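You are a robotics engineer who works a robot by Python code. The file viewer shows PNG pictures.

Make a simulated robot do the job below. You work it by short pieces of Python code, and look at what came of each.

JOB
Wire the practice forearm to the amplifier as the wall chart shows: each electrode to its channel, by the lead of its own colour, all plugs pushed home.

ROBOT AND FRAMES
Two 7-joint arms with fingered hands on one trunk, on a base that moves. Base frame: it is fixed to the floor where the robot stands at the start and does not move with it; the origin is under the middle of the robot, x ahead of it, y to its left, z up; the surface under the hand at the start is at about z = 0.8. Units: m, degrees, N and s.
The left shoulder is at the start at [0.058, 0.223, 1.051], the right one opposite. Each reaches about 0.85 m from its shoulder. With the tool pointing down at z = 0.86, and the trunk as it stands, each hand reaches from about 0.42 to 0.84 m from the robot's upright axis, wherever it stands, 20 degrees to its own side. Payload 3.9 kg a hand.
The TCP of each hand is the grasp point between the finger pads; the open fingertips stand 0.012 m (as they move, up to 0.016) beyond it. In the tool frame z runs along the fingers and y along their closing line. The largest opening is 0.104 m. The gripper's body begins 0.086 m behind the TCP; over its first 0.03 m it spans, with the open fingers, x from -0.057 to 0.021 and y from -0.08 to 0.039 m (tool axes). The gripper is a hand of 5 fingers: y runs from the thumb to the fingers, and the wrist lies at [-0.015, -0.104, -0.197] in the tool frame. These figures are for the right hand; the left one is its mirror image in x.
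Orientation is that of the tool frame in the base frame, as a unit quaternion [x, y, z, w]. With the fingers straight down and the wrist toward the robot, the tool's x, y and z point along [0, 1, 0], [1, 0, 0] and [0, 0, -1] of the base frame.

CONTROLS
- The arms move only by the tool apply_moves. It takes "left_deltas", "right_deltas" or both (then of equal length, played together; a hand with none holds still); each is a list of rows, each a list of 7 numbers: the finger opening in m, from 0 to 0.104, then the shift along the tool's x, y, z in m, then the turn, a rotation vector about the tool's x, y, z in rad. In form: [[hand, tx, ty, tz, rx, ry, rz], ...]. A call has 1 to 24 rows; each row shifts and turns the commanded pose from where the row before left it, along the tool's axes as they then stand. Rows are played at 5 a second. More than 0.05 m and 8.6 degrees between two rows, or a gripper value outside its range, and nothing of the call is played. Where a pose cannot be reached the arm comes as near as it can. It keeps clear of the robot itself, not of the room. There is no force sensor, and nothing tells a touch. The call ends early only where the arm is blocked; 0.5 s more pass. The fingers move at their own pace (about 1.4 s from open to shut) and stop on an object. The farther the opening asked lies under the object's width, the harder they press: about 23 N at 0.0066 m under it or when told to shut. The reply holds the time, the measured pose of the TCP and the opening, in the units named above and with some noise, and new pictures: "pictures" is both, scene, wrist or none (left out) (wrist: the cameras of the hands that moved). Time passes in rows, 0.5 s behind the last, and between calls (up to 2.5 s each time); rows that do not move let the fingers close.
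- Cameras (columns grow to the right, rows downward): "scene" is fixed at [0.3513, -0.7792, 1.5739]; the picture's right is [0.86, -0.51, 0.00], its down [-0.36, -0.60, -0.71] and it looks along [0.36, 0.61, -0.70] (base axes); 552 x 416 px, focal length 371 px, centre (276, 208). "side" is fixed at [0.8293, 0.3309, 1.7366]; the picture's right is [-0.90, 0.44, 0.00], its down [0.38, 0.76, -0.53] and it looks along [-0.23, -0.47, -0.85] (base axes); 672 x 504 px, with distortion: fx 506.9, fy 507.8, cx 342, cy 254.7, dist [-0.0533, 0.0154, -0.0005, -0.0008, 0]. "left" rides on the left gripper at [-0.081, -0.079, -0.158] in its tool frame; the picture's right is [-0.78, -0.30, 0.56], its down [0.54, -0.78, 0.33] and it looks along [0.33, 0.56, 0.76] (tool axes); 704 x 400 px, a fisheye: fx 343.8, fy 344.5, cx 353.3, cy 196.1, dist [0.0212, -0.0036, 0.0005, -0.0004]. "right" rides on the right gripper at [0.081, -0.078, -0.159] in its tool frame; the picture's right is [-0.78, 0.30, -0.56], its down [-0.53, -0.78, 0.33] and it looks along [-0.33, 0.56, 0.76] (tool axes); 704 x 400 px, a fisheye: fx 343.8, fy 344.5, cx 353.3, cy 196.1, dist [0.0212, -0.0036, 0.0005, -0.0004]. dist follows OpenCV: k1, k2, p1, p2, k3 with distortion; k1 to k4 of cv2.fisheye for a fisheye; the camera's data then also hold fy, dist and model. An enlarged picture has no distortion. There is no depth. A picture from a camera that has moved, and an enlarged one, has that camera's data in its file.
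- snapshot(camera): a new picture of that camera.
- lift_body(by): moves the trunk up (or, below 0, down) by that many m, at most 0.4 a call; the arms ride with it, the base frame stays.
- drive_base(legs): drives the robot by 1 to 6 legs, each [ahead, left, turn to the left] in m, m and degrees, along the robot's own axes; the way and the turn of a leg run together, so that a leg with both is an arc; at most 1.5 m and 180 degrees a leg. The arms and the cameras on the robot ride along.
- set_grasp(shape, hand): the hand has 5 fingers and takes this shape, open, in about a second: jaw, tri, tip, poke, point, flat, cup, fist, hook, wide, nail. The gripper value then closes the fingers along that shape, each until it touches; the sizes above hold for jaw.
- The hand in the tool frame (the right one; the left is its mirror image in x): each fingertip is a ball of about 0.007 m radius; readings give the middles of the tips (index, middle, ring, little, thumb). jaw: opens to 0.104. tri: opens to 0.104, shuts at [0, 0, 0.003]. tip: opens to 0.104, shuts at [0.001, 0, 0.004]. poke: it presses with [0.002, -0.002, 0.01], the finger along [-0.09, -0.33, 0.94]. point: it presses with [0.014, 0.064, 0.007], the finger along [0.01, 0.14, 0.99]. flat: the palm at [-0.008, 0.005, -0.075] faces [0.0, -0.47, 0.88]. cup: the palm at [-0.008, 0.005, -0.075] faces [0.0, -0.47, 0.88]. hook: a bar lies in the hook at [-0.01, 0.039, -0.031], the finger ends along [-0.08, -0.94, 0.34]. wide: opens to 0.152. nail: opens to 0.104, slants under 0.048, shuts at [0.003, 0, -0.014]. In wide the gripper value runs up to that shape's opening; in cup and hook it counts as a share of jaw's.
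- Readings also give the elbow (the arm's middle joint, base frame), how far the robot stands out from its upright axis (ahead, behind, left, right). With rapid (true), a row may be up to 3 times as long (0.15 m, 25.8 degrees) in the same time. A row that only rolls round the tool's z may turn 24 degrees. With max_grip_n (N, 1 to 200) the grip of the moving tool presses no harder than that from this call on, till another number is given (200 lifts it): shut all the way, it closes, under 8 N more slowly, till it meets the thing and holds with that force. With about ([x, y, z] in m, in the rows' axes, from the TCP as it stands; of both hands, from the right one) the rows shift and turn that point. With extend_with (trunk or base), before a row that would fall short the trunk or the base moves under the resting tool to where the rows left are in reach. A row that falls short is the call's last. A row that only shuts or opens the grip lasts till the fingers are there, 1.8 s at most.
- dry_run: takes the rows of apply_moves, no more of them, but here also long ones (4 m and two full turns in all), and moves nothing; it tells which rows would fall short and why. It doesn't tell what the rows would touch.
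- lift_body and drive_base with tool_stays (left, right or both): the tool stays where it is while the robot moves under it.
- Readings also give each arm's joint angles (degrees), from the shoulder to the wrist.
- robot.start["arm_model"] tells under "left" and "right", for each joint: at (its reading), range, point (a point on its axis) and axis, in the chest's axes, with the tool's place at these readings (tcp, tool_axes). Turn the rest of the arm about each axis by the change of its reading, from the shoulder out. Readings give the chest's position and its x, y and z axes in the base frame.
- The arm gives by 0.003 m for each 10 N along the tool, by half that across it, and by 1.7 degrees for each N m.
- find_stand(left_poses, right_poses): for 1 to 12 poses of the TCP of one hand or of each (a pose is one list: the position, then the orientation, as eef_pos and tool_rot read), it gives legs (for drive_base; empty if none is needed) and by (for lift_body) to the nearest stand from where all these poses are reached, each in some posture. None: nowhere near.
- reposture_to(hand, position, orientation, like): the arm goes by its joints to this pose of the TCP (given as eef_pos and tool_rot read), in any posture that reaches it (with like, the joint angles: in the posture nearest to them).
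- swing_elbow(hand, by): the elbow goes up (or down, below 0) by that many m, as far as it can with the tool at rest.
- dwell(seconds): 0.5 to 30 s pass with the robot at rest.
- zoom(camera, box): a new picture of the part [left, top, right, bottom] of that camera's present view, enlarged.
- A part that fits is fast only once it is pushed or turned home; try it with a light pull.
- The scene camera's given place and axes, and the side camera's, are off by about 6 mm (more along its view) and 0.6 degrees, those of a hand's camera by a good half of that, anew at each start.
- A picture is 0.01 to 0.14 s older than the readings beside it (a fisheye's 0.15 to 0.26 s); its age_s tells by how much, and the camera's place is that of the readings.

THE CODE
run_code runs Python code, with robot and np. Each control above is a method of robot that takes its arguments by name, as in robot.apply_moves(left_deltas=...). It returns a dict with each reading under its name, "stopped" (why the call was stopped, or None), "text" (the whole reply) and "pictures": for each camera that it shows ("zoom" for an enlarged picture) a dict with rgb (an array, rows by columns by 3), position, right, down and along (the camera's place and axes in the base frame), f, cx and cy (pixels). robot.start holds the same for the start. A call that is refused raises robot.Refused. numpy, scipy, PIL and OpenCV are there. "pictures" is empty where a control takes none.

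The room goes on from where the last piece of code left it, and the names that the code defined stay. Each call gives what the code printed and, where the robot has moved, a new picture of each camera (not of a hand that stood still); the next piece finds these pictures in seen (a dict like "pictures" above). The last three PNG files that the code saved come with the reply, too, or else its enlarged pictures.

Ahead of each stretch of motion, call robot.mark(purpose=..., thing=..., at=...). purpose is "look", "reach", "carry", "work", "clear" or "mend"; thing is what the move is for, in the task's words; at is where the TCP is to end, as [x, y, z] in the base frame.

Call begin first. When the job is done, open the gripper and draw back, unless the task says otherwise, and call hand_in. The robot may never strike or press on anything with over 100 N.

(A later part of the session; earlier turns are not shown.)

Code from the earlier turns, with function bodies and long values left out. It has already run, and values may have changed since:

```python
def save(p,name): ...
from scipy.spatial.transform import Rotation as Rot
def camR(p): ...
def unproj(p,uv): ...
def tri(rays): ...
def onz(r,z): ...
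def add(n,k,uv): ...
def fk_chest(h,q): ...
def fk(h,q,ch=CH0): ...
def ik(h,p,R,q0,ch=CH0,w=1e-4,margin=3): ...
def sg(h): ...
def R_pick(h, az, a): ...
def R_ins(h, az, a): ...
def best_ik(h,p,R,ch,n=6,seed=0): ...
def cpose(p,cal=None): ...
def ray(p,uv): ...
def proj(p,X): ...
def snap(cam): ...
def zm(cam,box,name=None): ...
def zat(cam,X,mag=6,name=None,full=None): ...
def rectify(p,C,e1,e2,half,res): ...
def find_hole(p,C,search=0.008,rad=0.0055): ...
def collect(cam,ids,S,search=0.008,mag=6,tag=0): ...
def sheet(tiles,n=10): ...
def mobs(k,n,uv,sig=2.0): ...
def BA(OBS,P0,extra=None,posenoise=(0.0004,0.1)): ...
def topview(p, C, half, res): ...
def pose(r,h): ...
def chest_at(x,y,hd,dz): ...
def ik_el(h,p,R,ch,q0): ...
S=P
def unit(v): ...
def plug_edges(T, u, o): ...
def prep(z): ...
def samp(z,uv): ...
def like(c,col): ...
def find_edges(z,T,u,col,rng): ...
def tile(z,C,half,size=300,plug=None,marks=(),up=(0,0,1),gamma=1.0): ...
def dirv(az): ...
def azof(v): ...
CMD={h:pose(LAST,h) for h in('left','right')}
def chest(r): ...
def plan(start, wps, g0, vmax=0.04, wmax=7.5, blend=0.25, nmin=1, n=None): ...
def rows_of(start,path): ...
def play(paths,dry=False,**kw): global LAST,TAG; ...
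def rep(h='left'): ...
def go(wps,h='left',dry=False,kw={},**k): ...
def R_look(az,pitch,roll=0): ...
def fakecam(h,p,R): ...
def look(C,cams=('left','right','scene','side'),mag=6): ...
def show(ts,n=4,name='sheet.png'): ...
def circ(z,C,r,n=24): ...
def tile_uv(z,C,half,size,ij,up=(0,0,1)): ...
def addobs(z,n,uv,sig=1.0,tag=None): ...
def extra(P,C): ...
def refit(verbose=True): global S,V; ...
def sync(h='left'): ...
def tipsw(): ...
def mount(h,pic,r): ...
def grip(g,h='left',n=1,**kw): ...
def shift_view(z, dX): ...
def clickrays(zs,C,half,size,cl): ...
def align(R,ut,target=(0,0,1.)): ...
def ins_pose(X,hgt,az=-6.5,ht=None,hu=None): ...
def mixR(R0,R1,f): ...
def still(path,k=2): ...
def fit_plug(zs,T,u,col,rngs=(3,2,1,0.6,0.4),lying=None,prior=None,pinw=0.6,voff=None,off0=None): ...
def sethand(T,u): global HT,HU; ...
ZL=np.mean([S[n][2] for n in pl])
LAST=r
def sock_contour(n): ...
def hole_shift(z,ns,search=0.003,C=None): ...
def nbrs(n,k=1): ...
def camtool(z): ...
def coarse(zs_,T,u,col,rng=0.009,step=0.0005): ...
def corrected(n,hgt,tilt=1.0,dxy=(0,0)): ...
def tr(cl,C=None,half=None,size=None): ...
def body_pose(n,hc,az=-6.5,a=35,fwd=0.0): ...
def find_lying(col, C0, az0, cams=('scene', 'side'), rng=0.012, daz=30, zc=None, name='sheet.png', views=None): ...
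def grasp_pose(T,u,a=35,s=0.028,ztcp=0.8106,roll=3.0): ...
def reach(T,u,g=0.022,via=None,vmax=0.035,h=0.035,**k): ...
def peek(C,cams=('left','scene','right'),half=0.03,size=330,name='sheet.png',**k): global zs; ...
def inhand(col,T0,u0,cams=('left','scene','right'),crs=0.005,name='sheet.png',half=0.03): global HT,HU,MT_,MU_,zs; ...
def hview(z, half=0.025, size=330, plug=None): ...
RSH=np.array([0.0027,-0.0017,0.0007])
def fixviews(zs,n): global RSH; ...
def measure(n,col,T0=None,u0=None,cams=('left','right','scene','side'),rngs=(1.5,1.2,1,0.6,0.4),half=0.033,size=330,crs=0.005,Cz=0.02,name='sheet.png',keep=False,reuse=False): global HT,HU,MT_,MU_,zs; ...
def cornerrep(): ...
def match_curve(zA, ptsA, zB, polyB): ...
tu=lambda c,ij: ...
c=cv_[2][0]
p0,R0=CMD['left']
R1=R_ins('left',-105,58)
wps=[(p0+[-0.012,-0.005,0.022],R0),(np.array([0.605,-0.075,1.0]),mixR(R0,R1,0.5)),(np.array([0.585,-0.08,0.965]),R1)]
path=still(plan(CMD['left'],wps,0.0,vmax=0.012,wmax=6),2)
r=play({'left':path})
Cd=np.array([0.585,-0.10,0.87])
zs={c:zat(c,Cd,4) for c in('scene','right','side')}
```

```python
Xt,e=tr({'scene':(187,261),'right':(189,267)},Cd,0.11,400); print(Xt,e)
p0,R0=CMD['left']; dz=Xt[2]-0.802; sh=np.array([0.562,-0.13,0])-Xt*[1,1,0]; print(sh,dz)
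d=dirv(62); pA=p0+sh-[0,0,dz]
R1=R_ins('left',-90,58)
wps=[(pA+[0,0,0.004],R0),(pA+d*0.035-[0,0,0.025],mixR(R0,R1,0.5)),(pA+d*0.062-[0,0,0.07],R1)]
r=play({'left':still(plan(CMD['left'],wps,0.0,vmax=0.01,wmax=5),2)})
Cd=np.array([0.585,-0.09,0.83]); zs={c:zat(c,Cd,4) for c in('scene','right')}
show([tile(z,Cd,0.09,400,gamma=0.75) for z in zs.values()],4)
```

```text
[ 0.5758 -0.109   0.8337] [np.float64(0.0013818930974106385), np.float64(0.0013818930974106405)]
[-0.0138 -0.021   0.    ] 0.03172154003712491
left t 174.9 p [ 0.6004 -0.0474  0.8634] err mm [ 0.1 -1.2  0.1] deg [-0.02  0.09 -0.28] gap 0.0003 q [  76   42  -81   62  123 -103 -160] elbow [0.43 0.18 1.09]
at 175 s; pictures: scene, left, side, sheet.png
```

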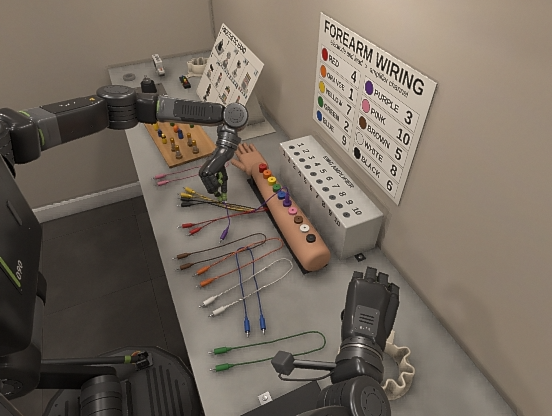

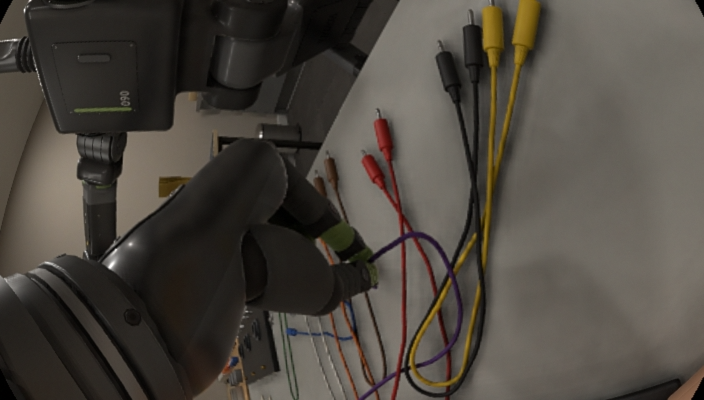

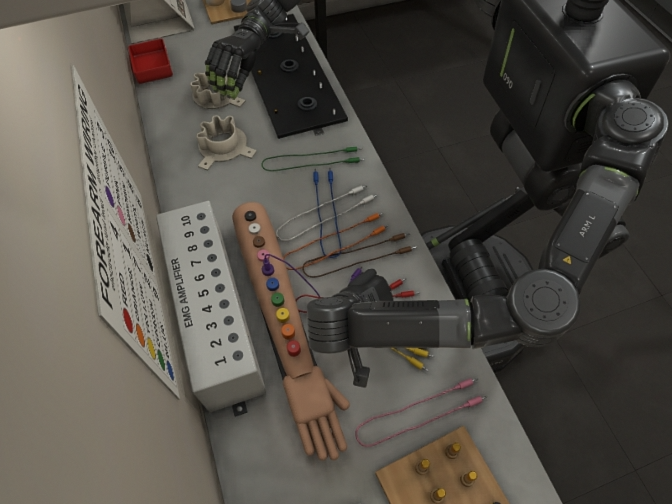

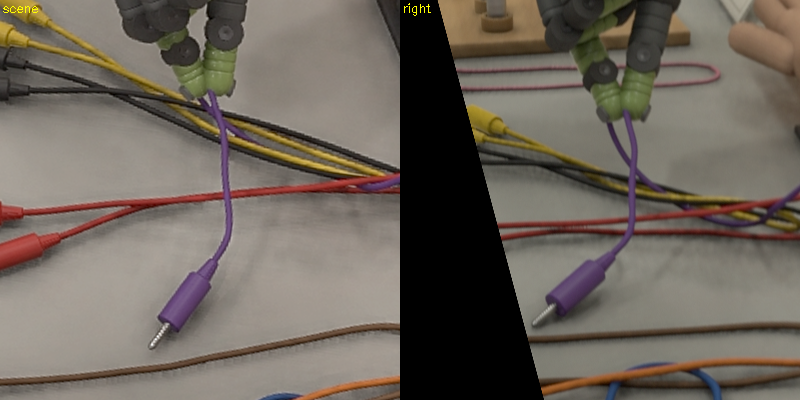

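```python
p0,R0=CMD['left']; Rg=R_pick('left',220,35)
robot.mark(purpose='reach',thing='purple lead, second plug',at=[0.57,-0.12,0.811])
path=[(p0,R0,0.015),(p0,R0,0.024)]+plan((p0,R0),[(p0+[0,0,0.05],mixR(R0,Rg,0.12),0.024),(np.array([0.585,-0.10,0.90]),Rg,0.022)],0.024,vmax=0.025,wmax=7.8)
r=play({'left':still(path,1)})
fc=snap('scene'); Xb=onz(ray(fc,(225,236)),ZL); print(Xb)
T,u=find_lying('purple',Xb,220,cams=('scene','left','right'),rng=0.02,daz=40)
```

```text
left t 180.4 p [ 0.5834 -0.1014  0.8993] err mm [-1.6 -1.4 -0.7] deg [-0.19 -0.28 -0.06] gap 0.0224 q [ 85  58 -98  92 132 -46 -19] elbow [0.39 0.25 1.13]
[ 0.5663 -0.1304  0.8055]
lying purple tip [ 0.5447 -0.1459  0.8055] az 221.8 score 1.21 [[13, 10, 0, 1], [1, 3, 3, 0], [3, 0, 0, 0]] [0.0, 0.5, 0.2]
at 180 s; pictures: scene, left, side, sheet.png
```

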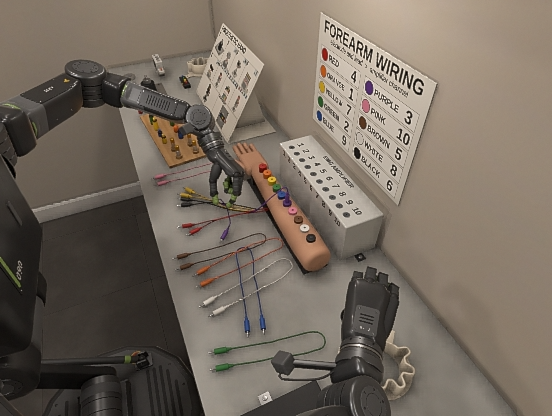

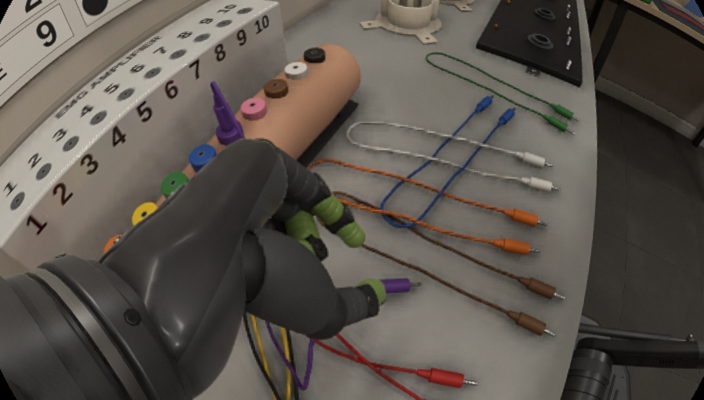

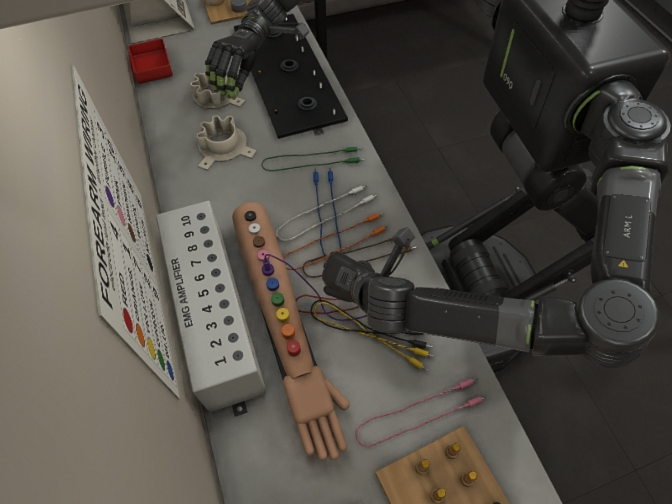

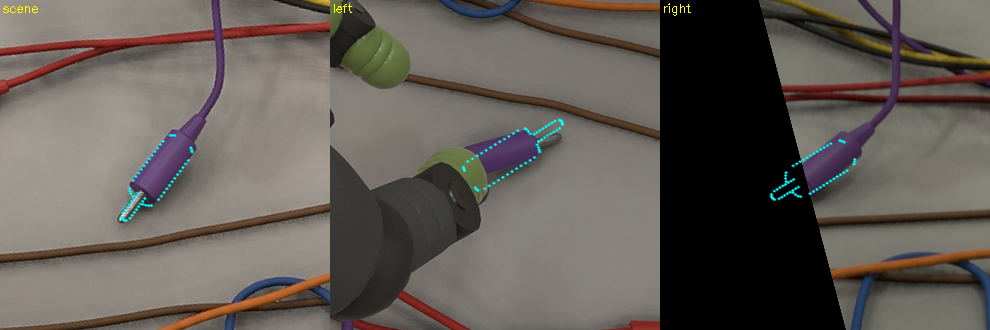

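```python
C0=T+u*0.027; zs=look(C0,cams=('scene','left','right')); shift_view(zs['right'],-RSH); zz=list(zs.values())
best=None
for tl in (0,0.15,0.3):
    u0=unit(u+[0,0,tl]); T0=coarse(zz,T-[0,0,tl*0.012],u0,'purple',0.006)
    T1,u1,q=fit_plug(zz,T0,u0,'purple',rngs=(2,1.5,1,0.6,0.4),voff=(0.2,1.2,1.0)); print(T1,u1,q,[round(float(np.linalg.norm(z['off'])*1000),1) for z in zz])
    if best is None or np.sum(q)>best[0]: best=(np.sum(q),T1,u1,[z['off'] for z in zz])
_,T,u,offs=best
show([tile(z,T+u*0.03,0.04,400,plug=(T+o_,u),gamma=0.75) for z,o_ in zip(zz,offs)],3)
```

```text
[ 0.5439 -0.1453  0.8033] [0.7879 0.5801 0.2066] [[14, 10, 6, 4], [4, 6, 4, 0], [3, 0, 2, 0]] [0.0, 0.8, 0.9]
[ 0.5437 -0.1432  0.7999] [0.7955 0.5156 0.3184] [[12, 10, 6, 1], [14, 10, 8, 5], [10, 0, 2, 0]] [0.0, 0.7, 1.5]
[ 0.5441 -0.1431  0.8004] [0.796  0.5152 0.3178] [[14, 10, 4, 4], [14, 9, 8, 5], [10, 0, 0, 0]] [0.0, 0.3, 1.2]
at 180 s; pictures: sheet.png
```

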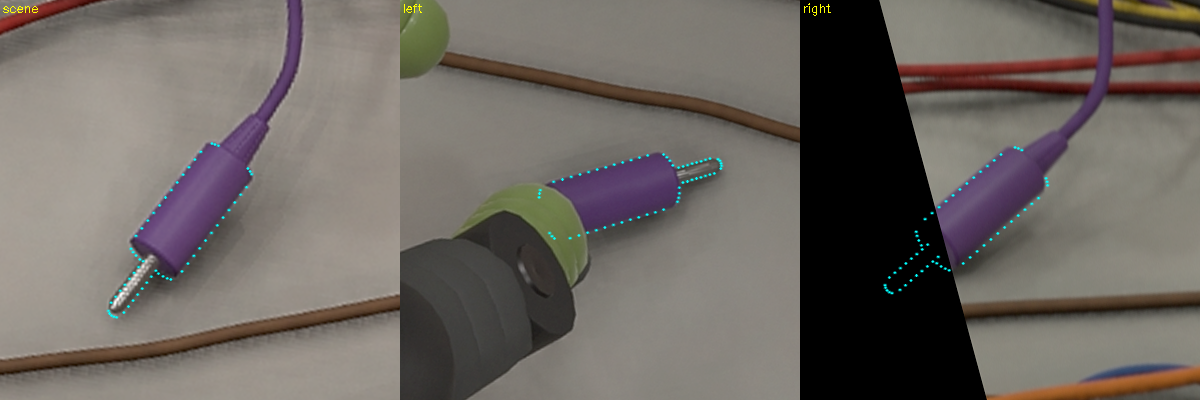

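```python
def R_plug(u,a,roll=0.0):
    p=-unit(u); n=unit(np.array([0,0,-1.])-p*(-p[2])); a=np.radians(a)
    z=np.sin(a)*p+np.cos(a)*n; x=-(np.cos(a)*p-np.sin(a)*n); y=np.cross(z,x); R=np.array([x,y,z]).T
    return Rot.from_rotvec(unit(np.cross(y,n))*np.radians(roll)).as_matrix()@R
BALL=np.array([-0.0005,-0.001,0.004])
def grasp_pose(T,u,a=35,s=0.028,zb=0.8068,roll=3.0):
    R=R_plug(u,a,roll); c=T+u*s; c[2]=max(zb,c[2]-0.003)
    return c-R@BALL,R
TL,UL=T+[0,0,0.0006],u
reach(TL,UL,a=33,s=0.029,zb=0.8075); peek(TL+UL*0.027,cams=('left','scene','right'),size=400,plug=(TL,UL))
```

```text
left t 182.4 p [ 0.5684 -0.13    0.813 ] err mm [-0.3 -1.6  1.8] deg [-0.18 -0.19  0.01] gap 0.0224 q [  90   50 -115  100  101  -29   -2] elbow [0.42 0.21 1.14]
[0.0002, 0.0174, 0.0039] [-0.0006, -0.0194, 0.0028] tips z [0.8084 0.8113] mid - plug [ 0.1 -1.3  0.1]
at 182 s; pictures: scene, left, side, sheet.png
```

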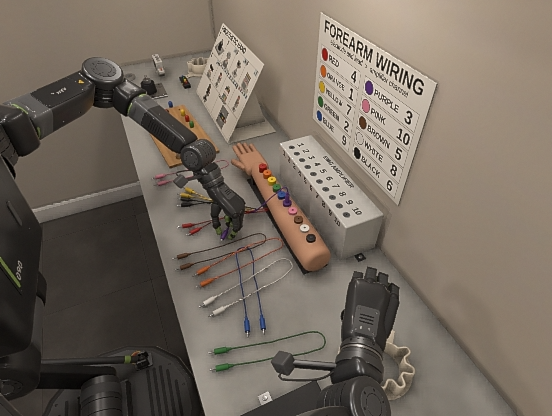

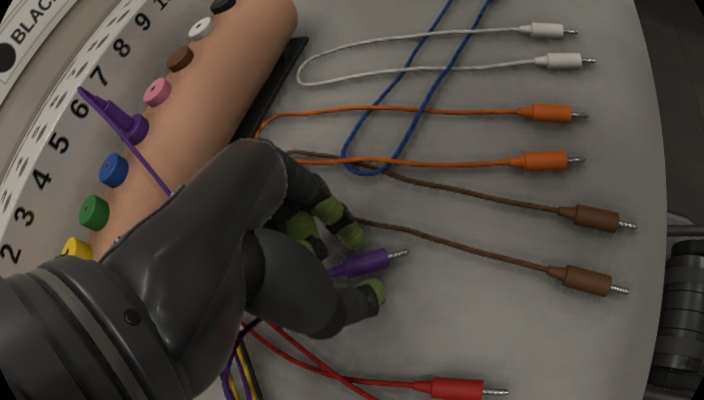

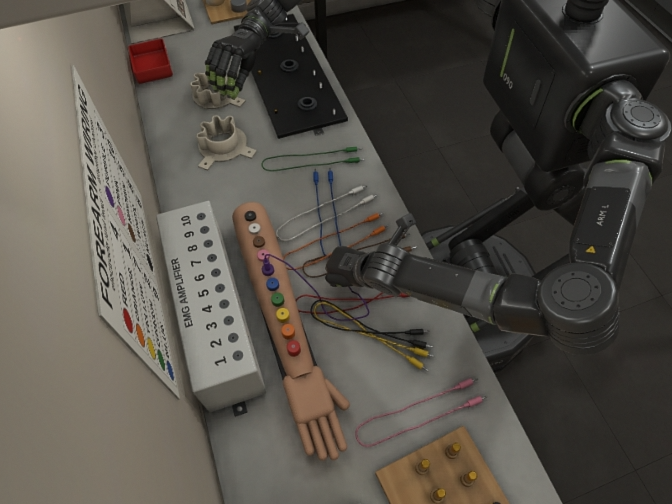

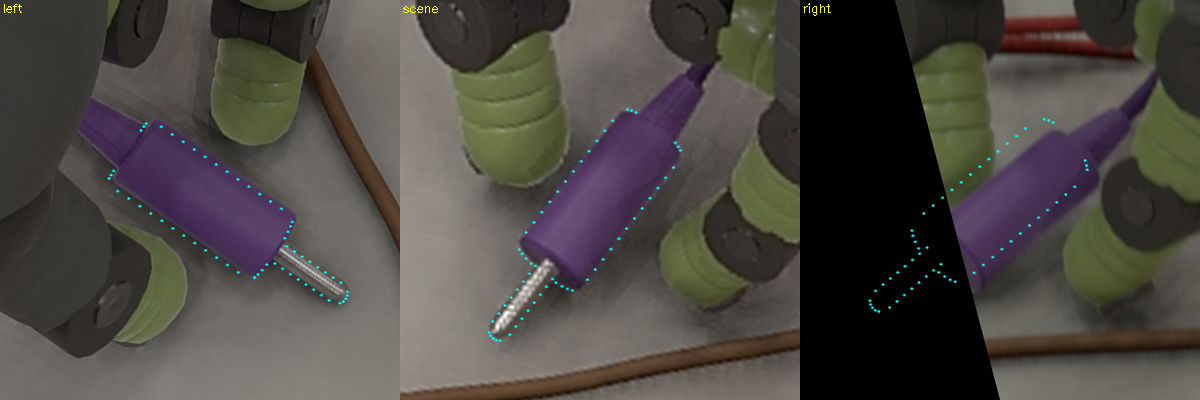

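```python
p0,R0=CMD['left']; p0=p0+[0,0.001,-0.0005]
r=play({'left':[(p0,R0,0.016),(p0,R0,0.0),(p0,R0,0.0)]},max_grip_n=8); print(r['left_fingertips'][0],r['left_fingertips'][4])
robot.mark(purpose='carry',thing='purple lead, second plug to channel 3',at=(S[3]+[0,0,0.02]).round(3).tolist())
r=play({'left':[(p0+[0,0,dz],R0,0.0) for dz in (0.003,0.009,0.018,0.028,0.038,0.045,0.045)]}); print(r['left_fingertips'][0],r['left_fingertips'][4])
T,u=inhand('purple',TL+[0,0,0.044],UL,cams=('left','scene')); H0=zs['left']
```

```text
left t 183.7 p [ 0.5693 -0.1294  0.8112] err mm [ 0.6 -2.   0.5] deg [ 0.1   0.02 -0.15] gap 0.0177 q [  90   50 -114   99  101  -29   -3] elbow [0.42 0.21 1.14]
[-0.0011, 0.0108, 0.0027] [-0.0001, -0.0134, 0.002]
left t 185.6 p [ 0.5692 -0.1286  0.8554] err mm [ 0.5 -1.2 -0.3] deg [ 0.24 -0.06 -0.16] gap 0.0146 q [  96   52 -114  103  102  -34    0] elbow [0.42 0.22 1.16]
[-0.0011, 0.0108, 0.0027] [-0.0001, -0.0134, 0.002]
[[18, 10, 14, 1], [12, 7, 7, 3]] voff [0.8, 0.0]
in hand [-26.6  -3.4  15.1] [ 0.87   0.077 -0.487] lean 29.2 pinch at 29.0 off [-0.8  0.2 -1.3] tips apart 24.2
at 186 s; pictures: scene, left, side, sheet.png
```

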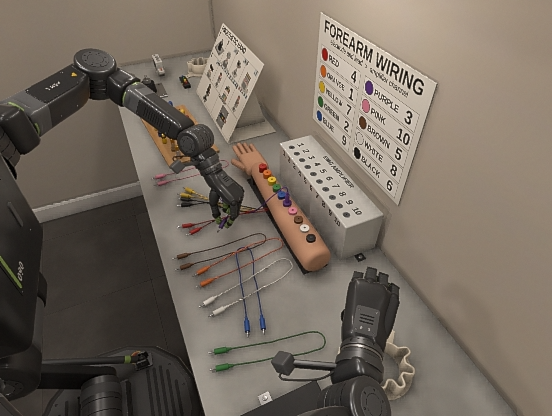

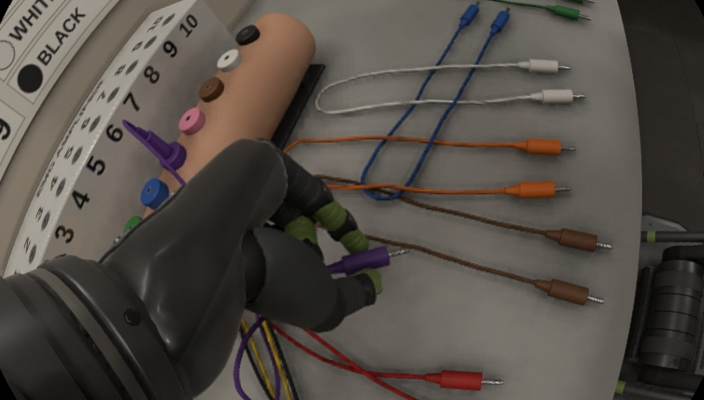

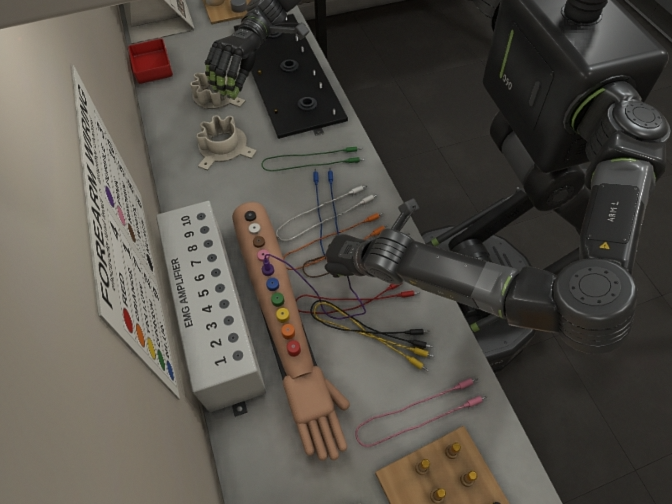

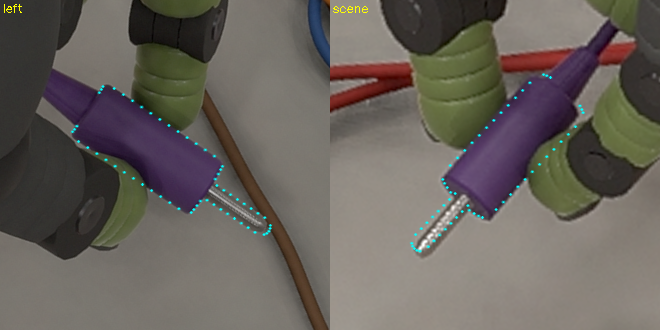

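```python
def carry(n,hgt=0.007,az=-6.5,wmax=4.5,vmax=0.016,via=None,zclear=None):
    p0,R0=CMD['left']; p1,R1=ins_pose(S[n],hgt,az=az); f=dirv(az)
    amp=not isinstance(n,str); zc=zclear or (p1[2]+(0.022 if amp else 0.03))
    front=p1-f*(0.16 if amp else 0.065); front[2]=zc
    m=p0+(front-p0)*0.4; m[2]=p0[2]+(zc-p0[2])*0.65
    wps=(via or [(m,mixR(R0,R1,0.45))])+[(front,R1),(np.r_[(p1-f*0.018)[:2],zc-0.008],R1),(p1,R1)]
    path=still(plan(CMD['left'],wps,0.0,vmax=vmax,wmax=wmax,blend=0.5),2)
    r=play({'left':path}); print(len(path),r['left_fingertips'][0],r['left_fingertips'][4])
carry(3)
T,u=measure(3,'purple',crs=0.006)
```

```text
left t 193.0 p [ 0.8399 -0.0884  0.9662] err mm [-1.  -1.9  0.2] deg [-0.05  0.08 -0.13] gap 0.0127 q [ 106   40 -132   70   44   18   -7] elbow [0.45 0.17 1.2 ]
33 [-0.0011, 0.0108, 0.0027] [-0.0007, -0.0131, 0.0035]
L [-0.1  0.  -0.7] 0.43 0.33  | R [-1.5  0.8 -1.2] 0.32 0.31  | 
inliers [[15, 15, 10, 0], [0, 8, 3, 0], [4, 8, 0, 0], [6, 0, 7, 1]] voff [0.13, 0.1, 0.02, 0.04]
in hand [-27.4  -0.5  15. ] [ 0.891 -0.012 -0.455] lean 27.0 pinch at 29.4 out -2.6 change [-0.9  2.9 -0.1]
TIP-HOLE mm [-3.04 -3.76  7.2 ] tilt deg [2.9 4.9] tool-CMD [-2.2 -0.9  0.7]
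at 193 s; pictures: scene, left, side, sheet.png
```

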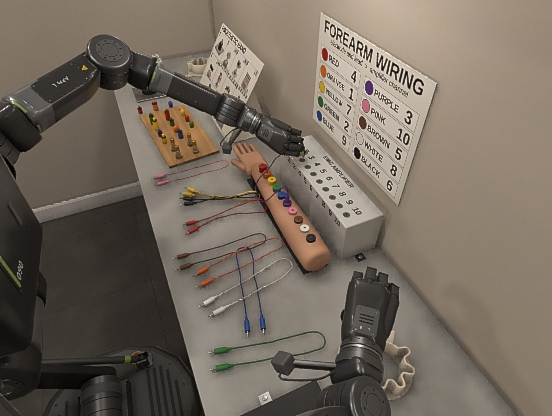

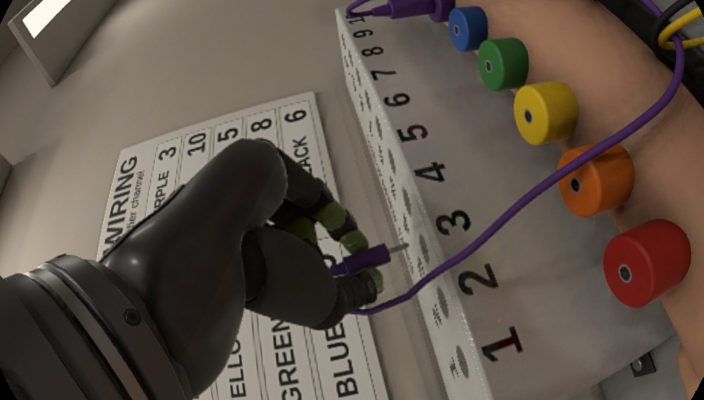

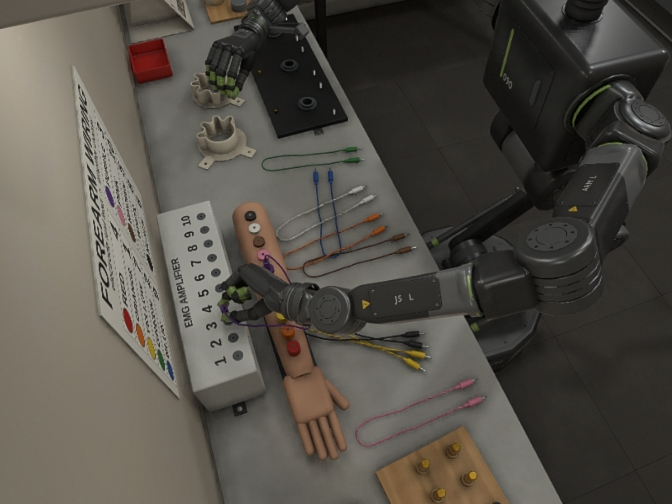

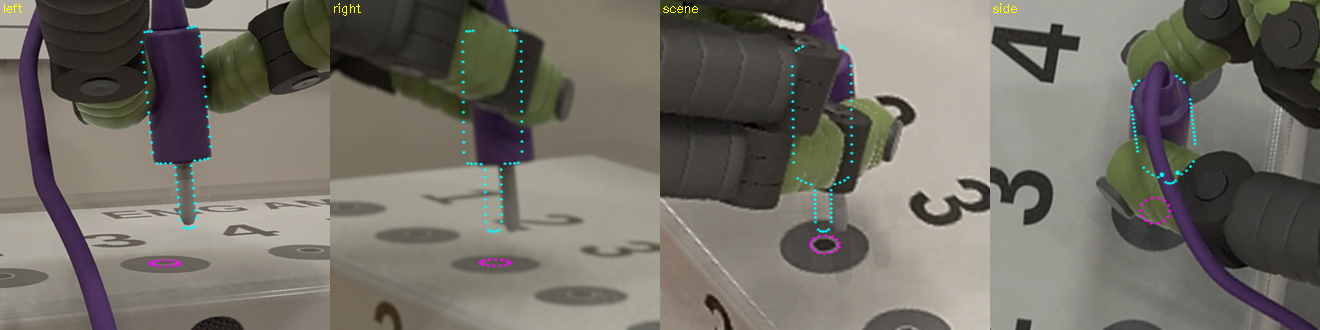

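```python
import inspect
T,u=measure(3,'purple',T0=S[3]+[0,-0.005,0.007],u0=unit([-0.02,0.1,1]),crs=0,half=0.035,size=480)
```

```text
L [-0.1  0.  -0.7] 0.42 0.32  | R [-0.4  0.2 -0.3] 0.33 0.32  | 
inliers [[14, 15, 10, 5], [2, 16, 8, 4], [4, 15, 0, 5], [19, 0, 6, 1]] voff [0.06, 0.24, 0.07, 0.03]
in hand [-25.8   1.1  17.8] [ 0.846 -0.052 -0.531] lean 32.1 pinch at 29.2 out -2.0 change [1.7 1.6 2.8]
TIP-HOLE mm [ 0.   -5.7   7.43] tilt deg [-1.9  7.8] tool-CMD [-2.2 -0.9  0.7]
at 193 s; pictures: sheet.png
```

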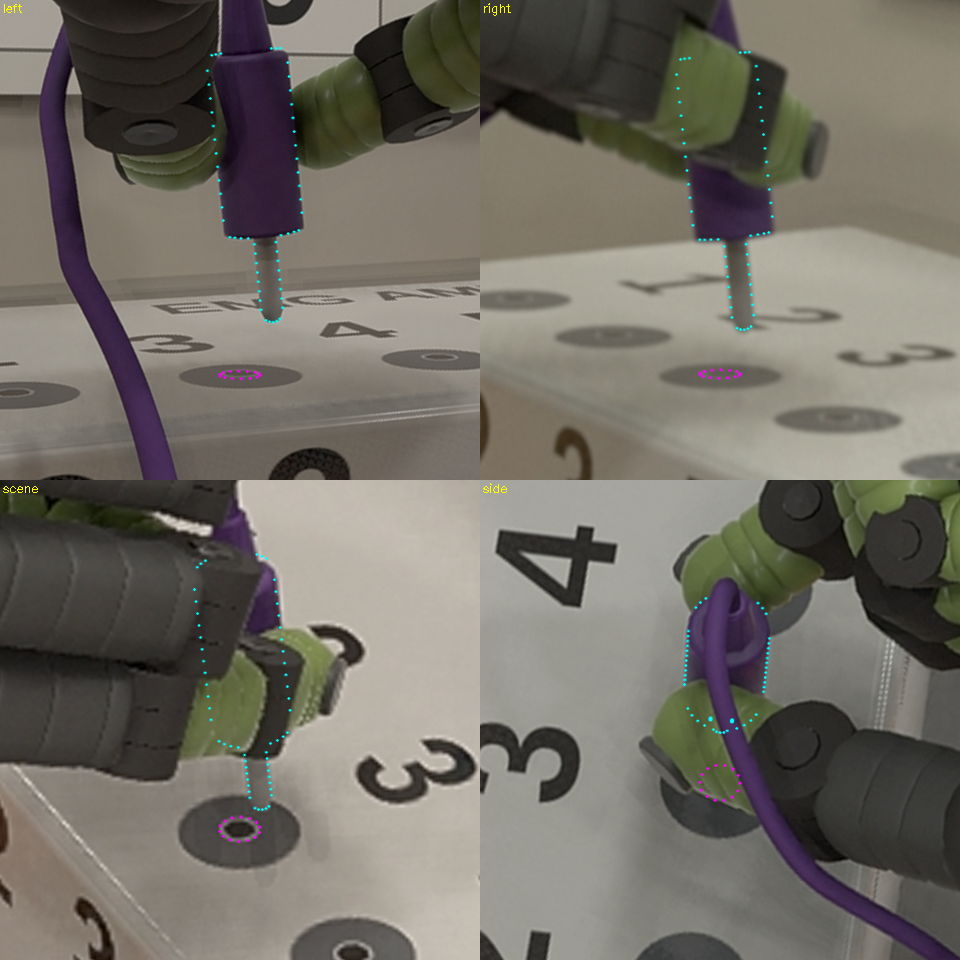

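```python
p1,R1=corrected(3,0.002)
robot.mark(purpose='carry',thing='purple plug to channel 3',at=list(map(float,p1)))
play({'left':still(plan(CMD['left'],[(p1,R1)],0.0,n=3),2)})
T,u=measure(3,'purple',T0=S[3]+[0,0,0.002],u0=unit([0,0,1]),crs=0,half=0.03,size=330)
```

```text
left t 194.2 p [ 0.8411 -0.0864  0.9612] err mm [-0.8 -1.4  0.3] deg [ 0.13 -0.04 -0.28] gap 0.0127 q [ 110   35 -140   70   36   16    4] elbow [0.45 0.15 1.23]
L [-0.8 -0.9 -1. ] 0.51 0.34  | R [-0.2  0.5  1.5] 0.31 0.28  | 
inliers [[11, 15, 10, 5], [2, 15, 8, 5], [3, 3, 0, 2], [14, 3, 4, 0]] voff [0.19, 0.22, 0.03, 0.03]
in hand [-25.7   1.4  18. ] [ 0.833 -0.066 -0.549] lean 33.4 pinch at 29.2 out -2.5 change [0.  0.4 0.1]
TIP-HOLE mm [ 1.08 -1.12  2.71] tilt deg [-1.4  0.9] tool-CMD [-1.3 -1.7  1.4]
at 194 s; pictures: scene, left, side, sheet.png
```

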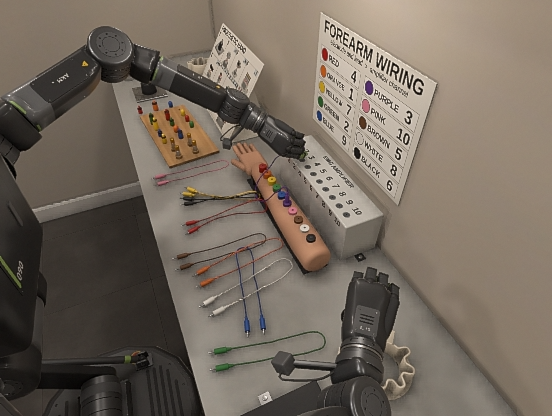

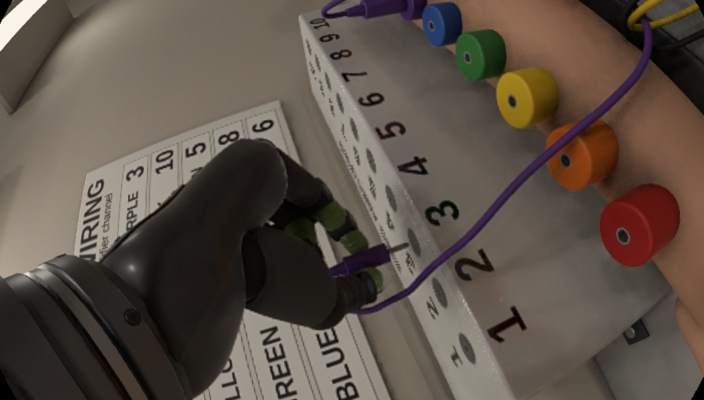

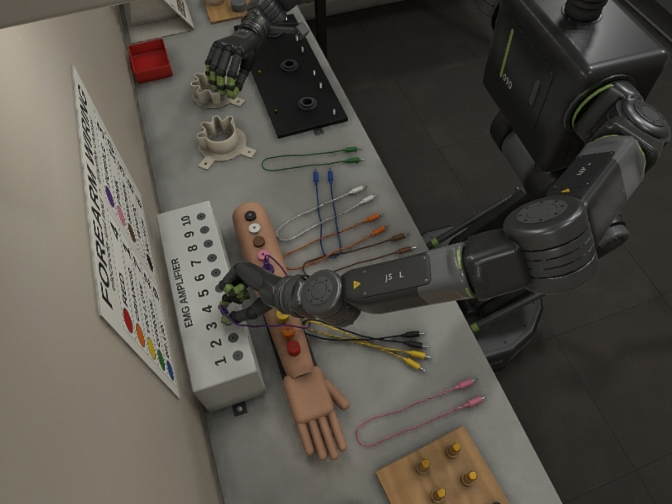

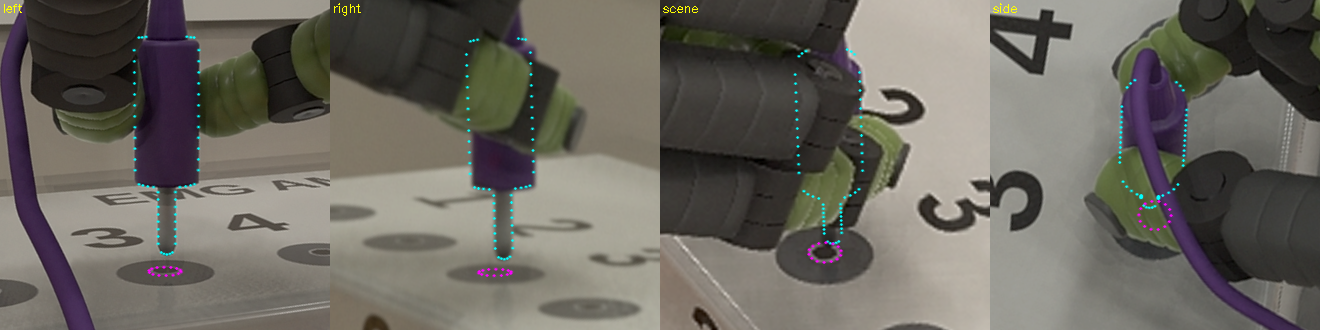

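```python
p1,R1=corrected(3,0.0012)
robot.mark(purpose='work',thing='purple plug into channel 3',at=list(map(float,p1-[0,0,0.015])))
play({'left':[(p1,R1,0.0),(p1,R1,0.0),(p1-[0,0,0.002],R1,0.0),(p1-[0,0,0.004],R1,0.0),(p1-[0,0,0.005],R1,0.0),(p1-[0,0,0.005],R1,0.0)]})
T,u=measure(3,'purple',T0=S[3]+[0,0,-0.002],u0=unit([0,0,1]),crs=0,half=0.03,size=330)
```

```text
left t 195.8 p [ 0.8405 -0.0865  0.955 ] err mm [-1.  -2.2  0.6] deg [-0.21 -0.25 -0.22] gap 0.0127 q [ 110   35 -139   69   28   16   12] elbow [0.45 0.15 1.22]
L [-0.1 -0.2 -0.1] 0.41 0.31  | R [-0.2 -0.4 -2. ] 0.29 0.29  | 
inliers [[12, 16, 8, 5], [3, 15, 0, 0], [1, 7, 0, 1], [16, 0, 5, 0]] voff [0.04, 0.08, 0.02, 0.01]
in hand [-25.2   1.2  17.4] [ 0.826 -0.07  -0.559] lean 34.1 pinch at 28.3 out -3.0 change [ 0.6 -0.3 -0.6]
TIP-HOLE mm [ 0.31 -0.18 -3.07] tilt deg [-0.7  0.5] tool-CMD [-0.8 -2.1  1.3]
at 196 s; pictures: scene, left, side, sheet.png
```

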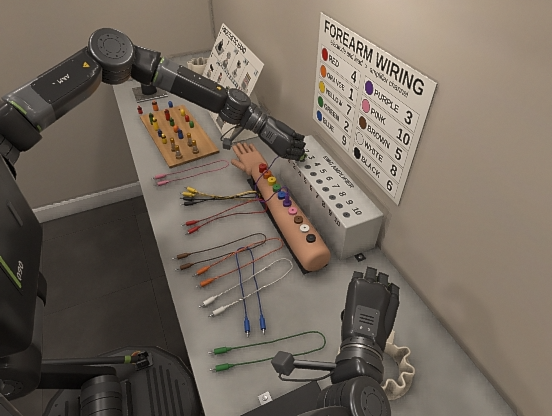

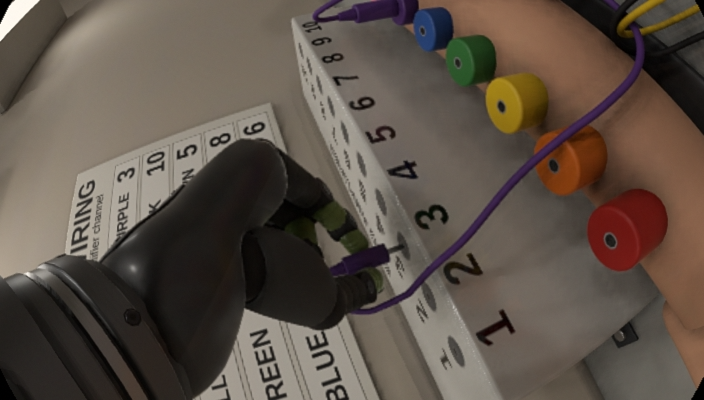

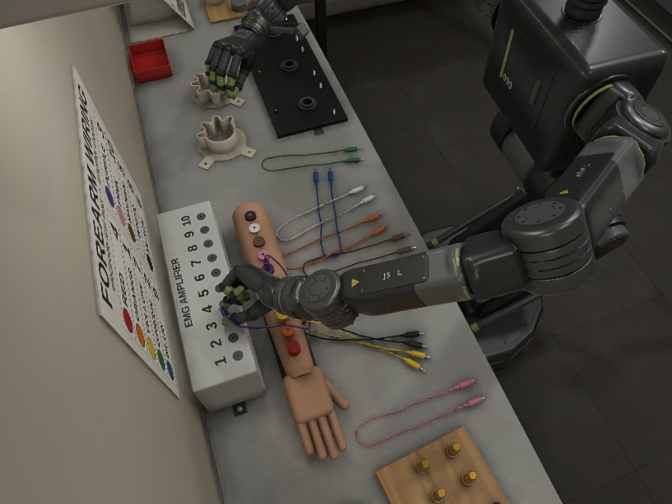

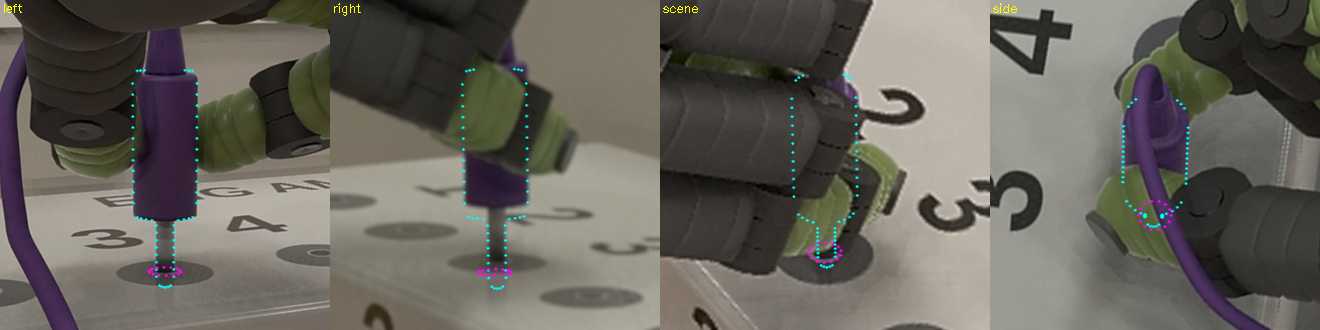

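```python
p0,R0=CMD['left']
play({'left':[(p0-[0,0,d],R0,0.0) for d in (0.002,0.0045,0.007,0.0095,0.012,0.013,0.013)]},max_grip_n=14)
print(LAST['left_fingertips'])
T,u=measure(3,'purple',T0=S[3]+[0,0,-0.010],u0=unit([0,0,1]),crs=0,half=0.03,size=330,rngs=(3,2,1,0.6,0.4))
```

```text
left t 197.2 p [ 0.8407 -0.0877  0.9473] err mm [-0.8 -3.4  5.9] deg [-0.38 -0.5  -0.19] gap 0.0095 q [ 108   36 -137   68   28   16   10] elbow [0.45 0.15 1.21]
[[-0.0007, 0.0104, 0.0028], [0.0083, -0.004, -0.0582], [0.025, -0.0047, -0.0646], [0.0372, -0.0057, -0.0707], [0.0027, -0.0113, 0.0022]]
L [-0.   0.3 -0.8] 0.35 0.27  | R [-0.1 -0.  -0.5] 0.29 0.28  | 
inliers [[10, 13, 8, 0], [2, 12, 1, 5], [6, 4, 0, 2], [10, 8, 2, 1]] voff [0.2, 0.05, 0.05, 0.02]
in hand [-22.4   0.2  16.5] [ 0.836 -0.015 -0.549] lean 33.3 pinch at 25.6 out -1.8 change [ 2.8 -1.  -0.8]
TIP-HOLE mm [ 0.57 -0.1  -7.99] tilt deg [-0.6 -2.6] tool-CMD [-1.6 -2.6  6.5]
at 197 s; pictures: scene, left, side, sheet.png
```

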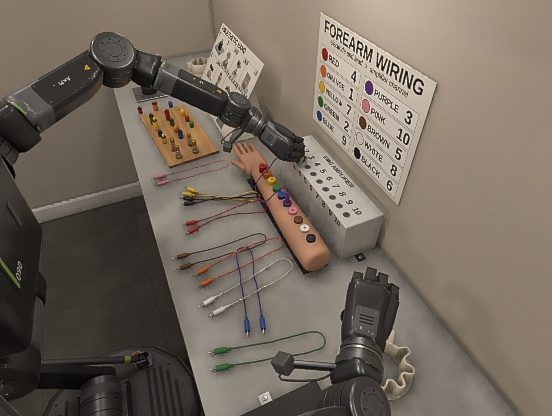

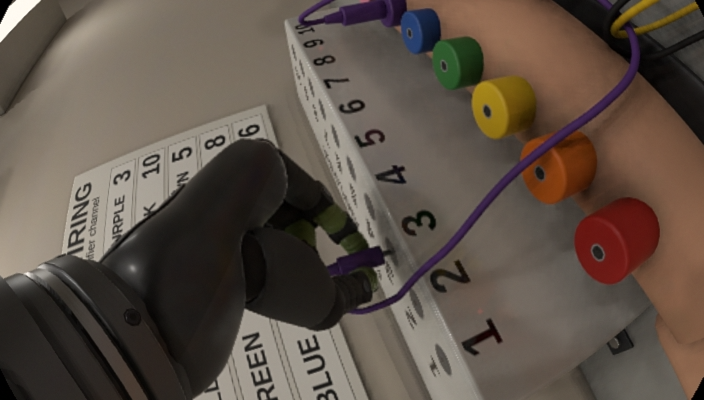

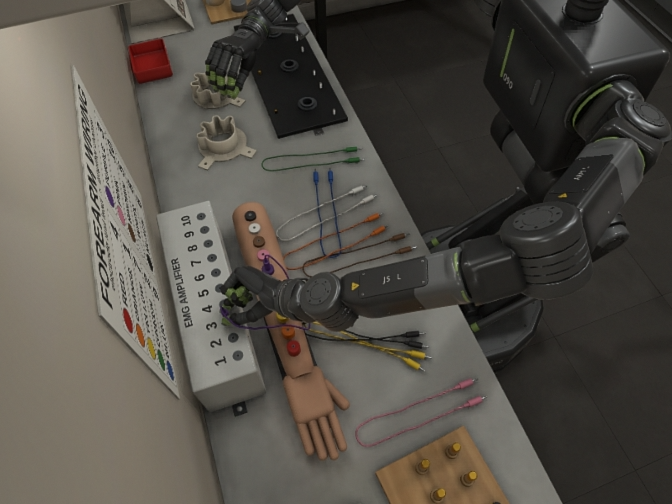

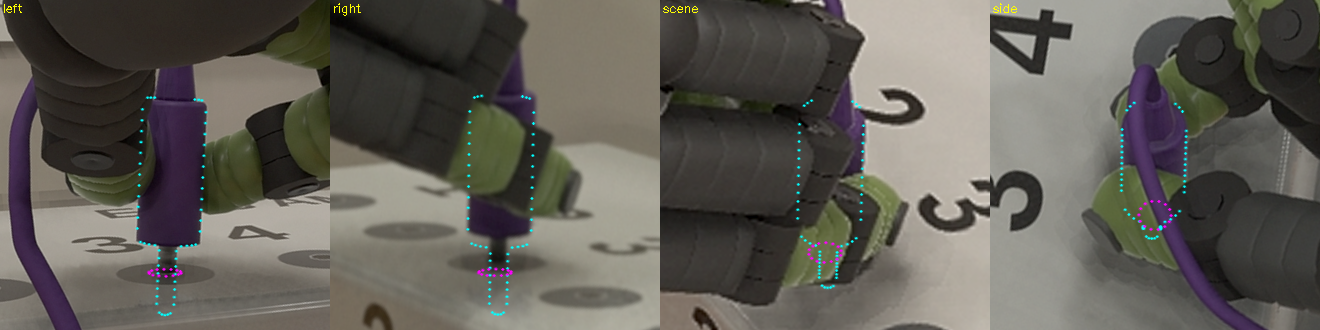

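```python
p0,R0=CMD['left']
play({'left':[(p0+[0,y,-d],R0,0.0) for y,d in ((0.001,0),(0.0018,0.001),(0.0022,0.0035),(0.0026,0.006),(0.003,0.0085),(0.0032,0.0105),(0.0032,0.0105))]},max_grip_n=22)
print(LAST['left_fingertips'])
RSH=RSH+np.array([0,0.0003,0.0016])
T,u=measure(3,'purple',T0=S[3]+[0,0,-0.013],u0=unit([0,0,1]),crs=0,half=0.03,size=330,rngs=(2,1.5,1,0.6,0.4))
```

```text
left t 198.8 p [ 0.8415 -0.0865  0.9437] err mm [-0.  -5.4 12.8] deg [-0.75 -0.74 -0.26] gap 0.0084 q [ 106   36 -136   67   28   16    9] elbow [0.45 0.15 1.21]
[[-0.0012, 0.0107, 0.0042], [0.0083, -0.004, -0.0582], [0.025, -0.0047, -0.0646], [0.0372, -0.0057, -0.0707], [0.0049, -0.0087, 0.0016]]
L [-0.9 -0.5 -3.1] 0.31 0.26  | R [-0.9  0.  -2.3] 0.28 0.27 NO | 
inliers [[11, 9, 0, 0], [5, 3, 3, 1], [6, 2, 1, 4], [9, 8, 3, 2]] voff [0.06, 0.09, 0.01, 0.02]
in hand [-20.5   1.2  16.1] [ 0.841  0.006 -0.542] lean 32.8 pinch at 23.8 out -0.9 change [ 1.9  1.  -0.4]
TIP-HOLE mm [  0.66  -0.08 -10.21] tilt deg [-0.5 -3.5] tool-CMD [-2.2 -4.5 13.1]
at 199 s; pictures: scene, left, side, sheet.png
```

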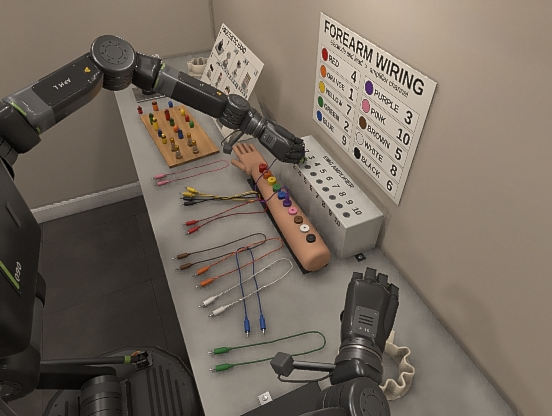

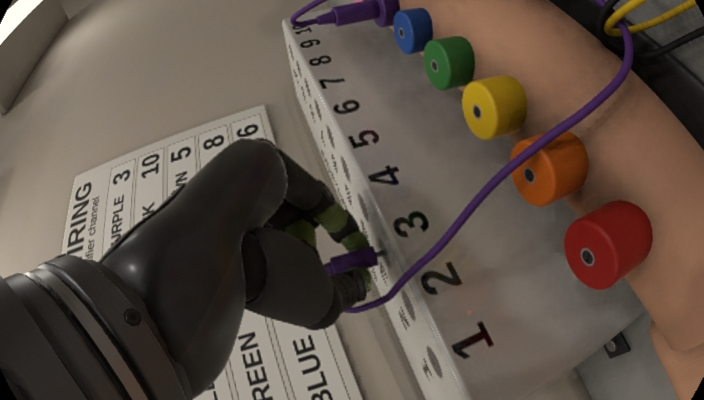

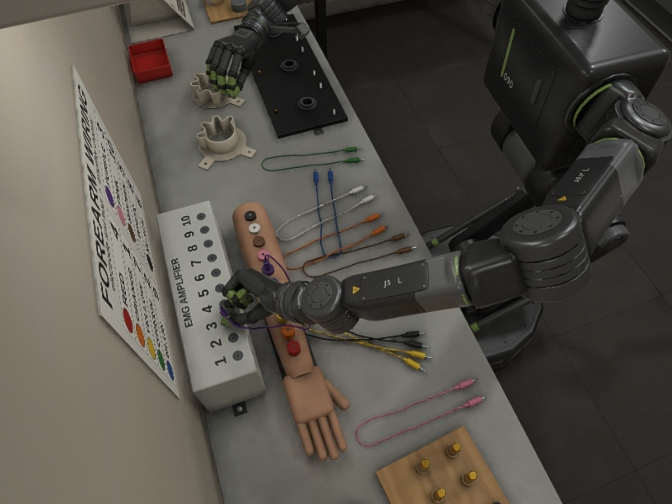

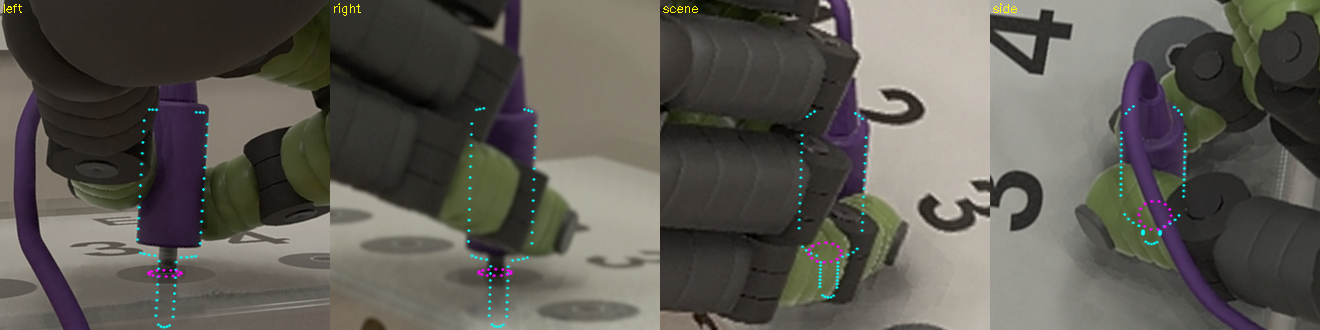

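```python
p0,R0=CMD['left']; P3=p0+[0,-0.0032,0.0235]; f=dirv(-6.5)
pg=P3-f*0.001+[0,0,0.0012]
robot.mark(purpose='mend',thing='purple plug in channel 3: grip higher',at=list(map(float,pg)))
path=[(p0+[0,-0.001,0.005],R0,0.0),(p0+[0,-0.0025,0.011],R0,0.0),(p0+[0,-0.003,0.013],R0,0.021),(p0+[0,-0.003,0.013],R0,0.021),(pg-[0,0,0.004],R0,0.021),(pg,R0,0.021),(pg,R0,0.021)]
play({'left':path})
print(LAST['left_fingertips'])
T,u=measure(3,'purple',T0=S[3]+[0,0,-0.008],u0=unit([0,0,1]),crs=0,half=0.03,size=330,keep=True)
```

```text
left t 200.6 p [ 0.841  -0.0868  0.957 ] err mm [ 0.4 -2.6  1.4] deg [-0.2  -0.1  -0.22] gap 0.0211 q [ 110   36 -139   69   28   16   12] elbow [0.45 0.15 1.22]
[[-0.0013, 0.0179, 0.0039], [0.0096, -0.0041, -0.0465], [0.0251, -0.007, -0.0559], [0.0369, -0.0077, -0.0629], [0.0009, -0.0177, 0.0033]]
L [-0.5 -1.   0.1] 0.41 0.30  | R [-0.6  0.2 -0.7] 0.29 0.27  | 
inliers [[24, 12, 10, 0], [5, 11, 8, 3], [0, 2, 1, 0], [10, 8, 4, 0]] voff [0.08, 0.17, 0.01, 0.01]
in hand [-29.7   1.4  22.8] [ 0.821 -0.083 -0.564] lean 34.5 pinch at 35.2 out -1.3 change [-9.3  0.3  6.7]
TIP-HOLE mm [ 0.22 -0.09 -8.83] tilt deg [-1.   1.2] tool-CMD [-1.9 -2.1  1.2]
at 201 s; pictures: scene, left, side, sheet.png
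```

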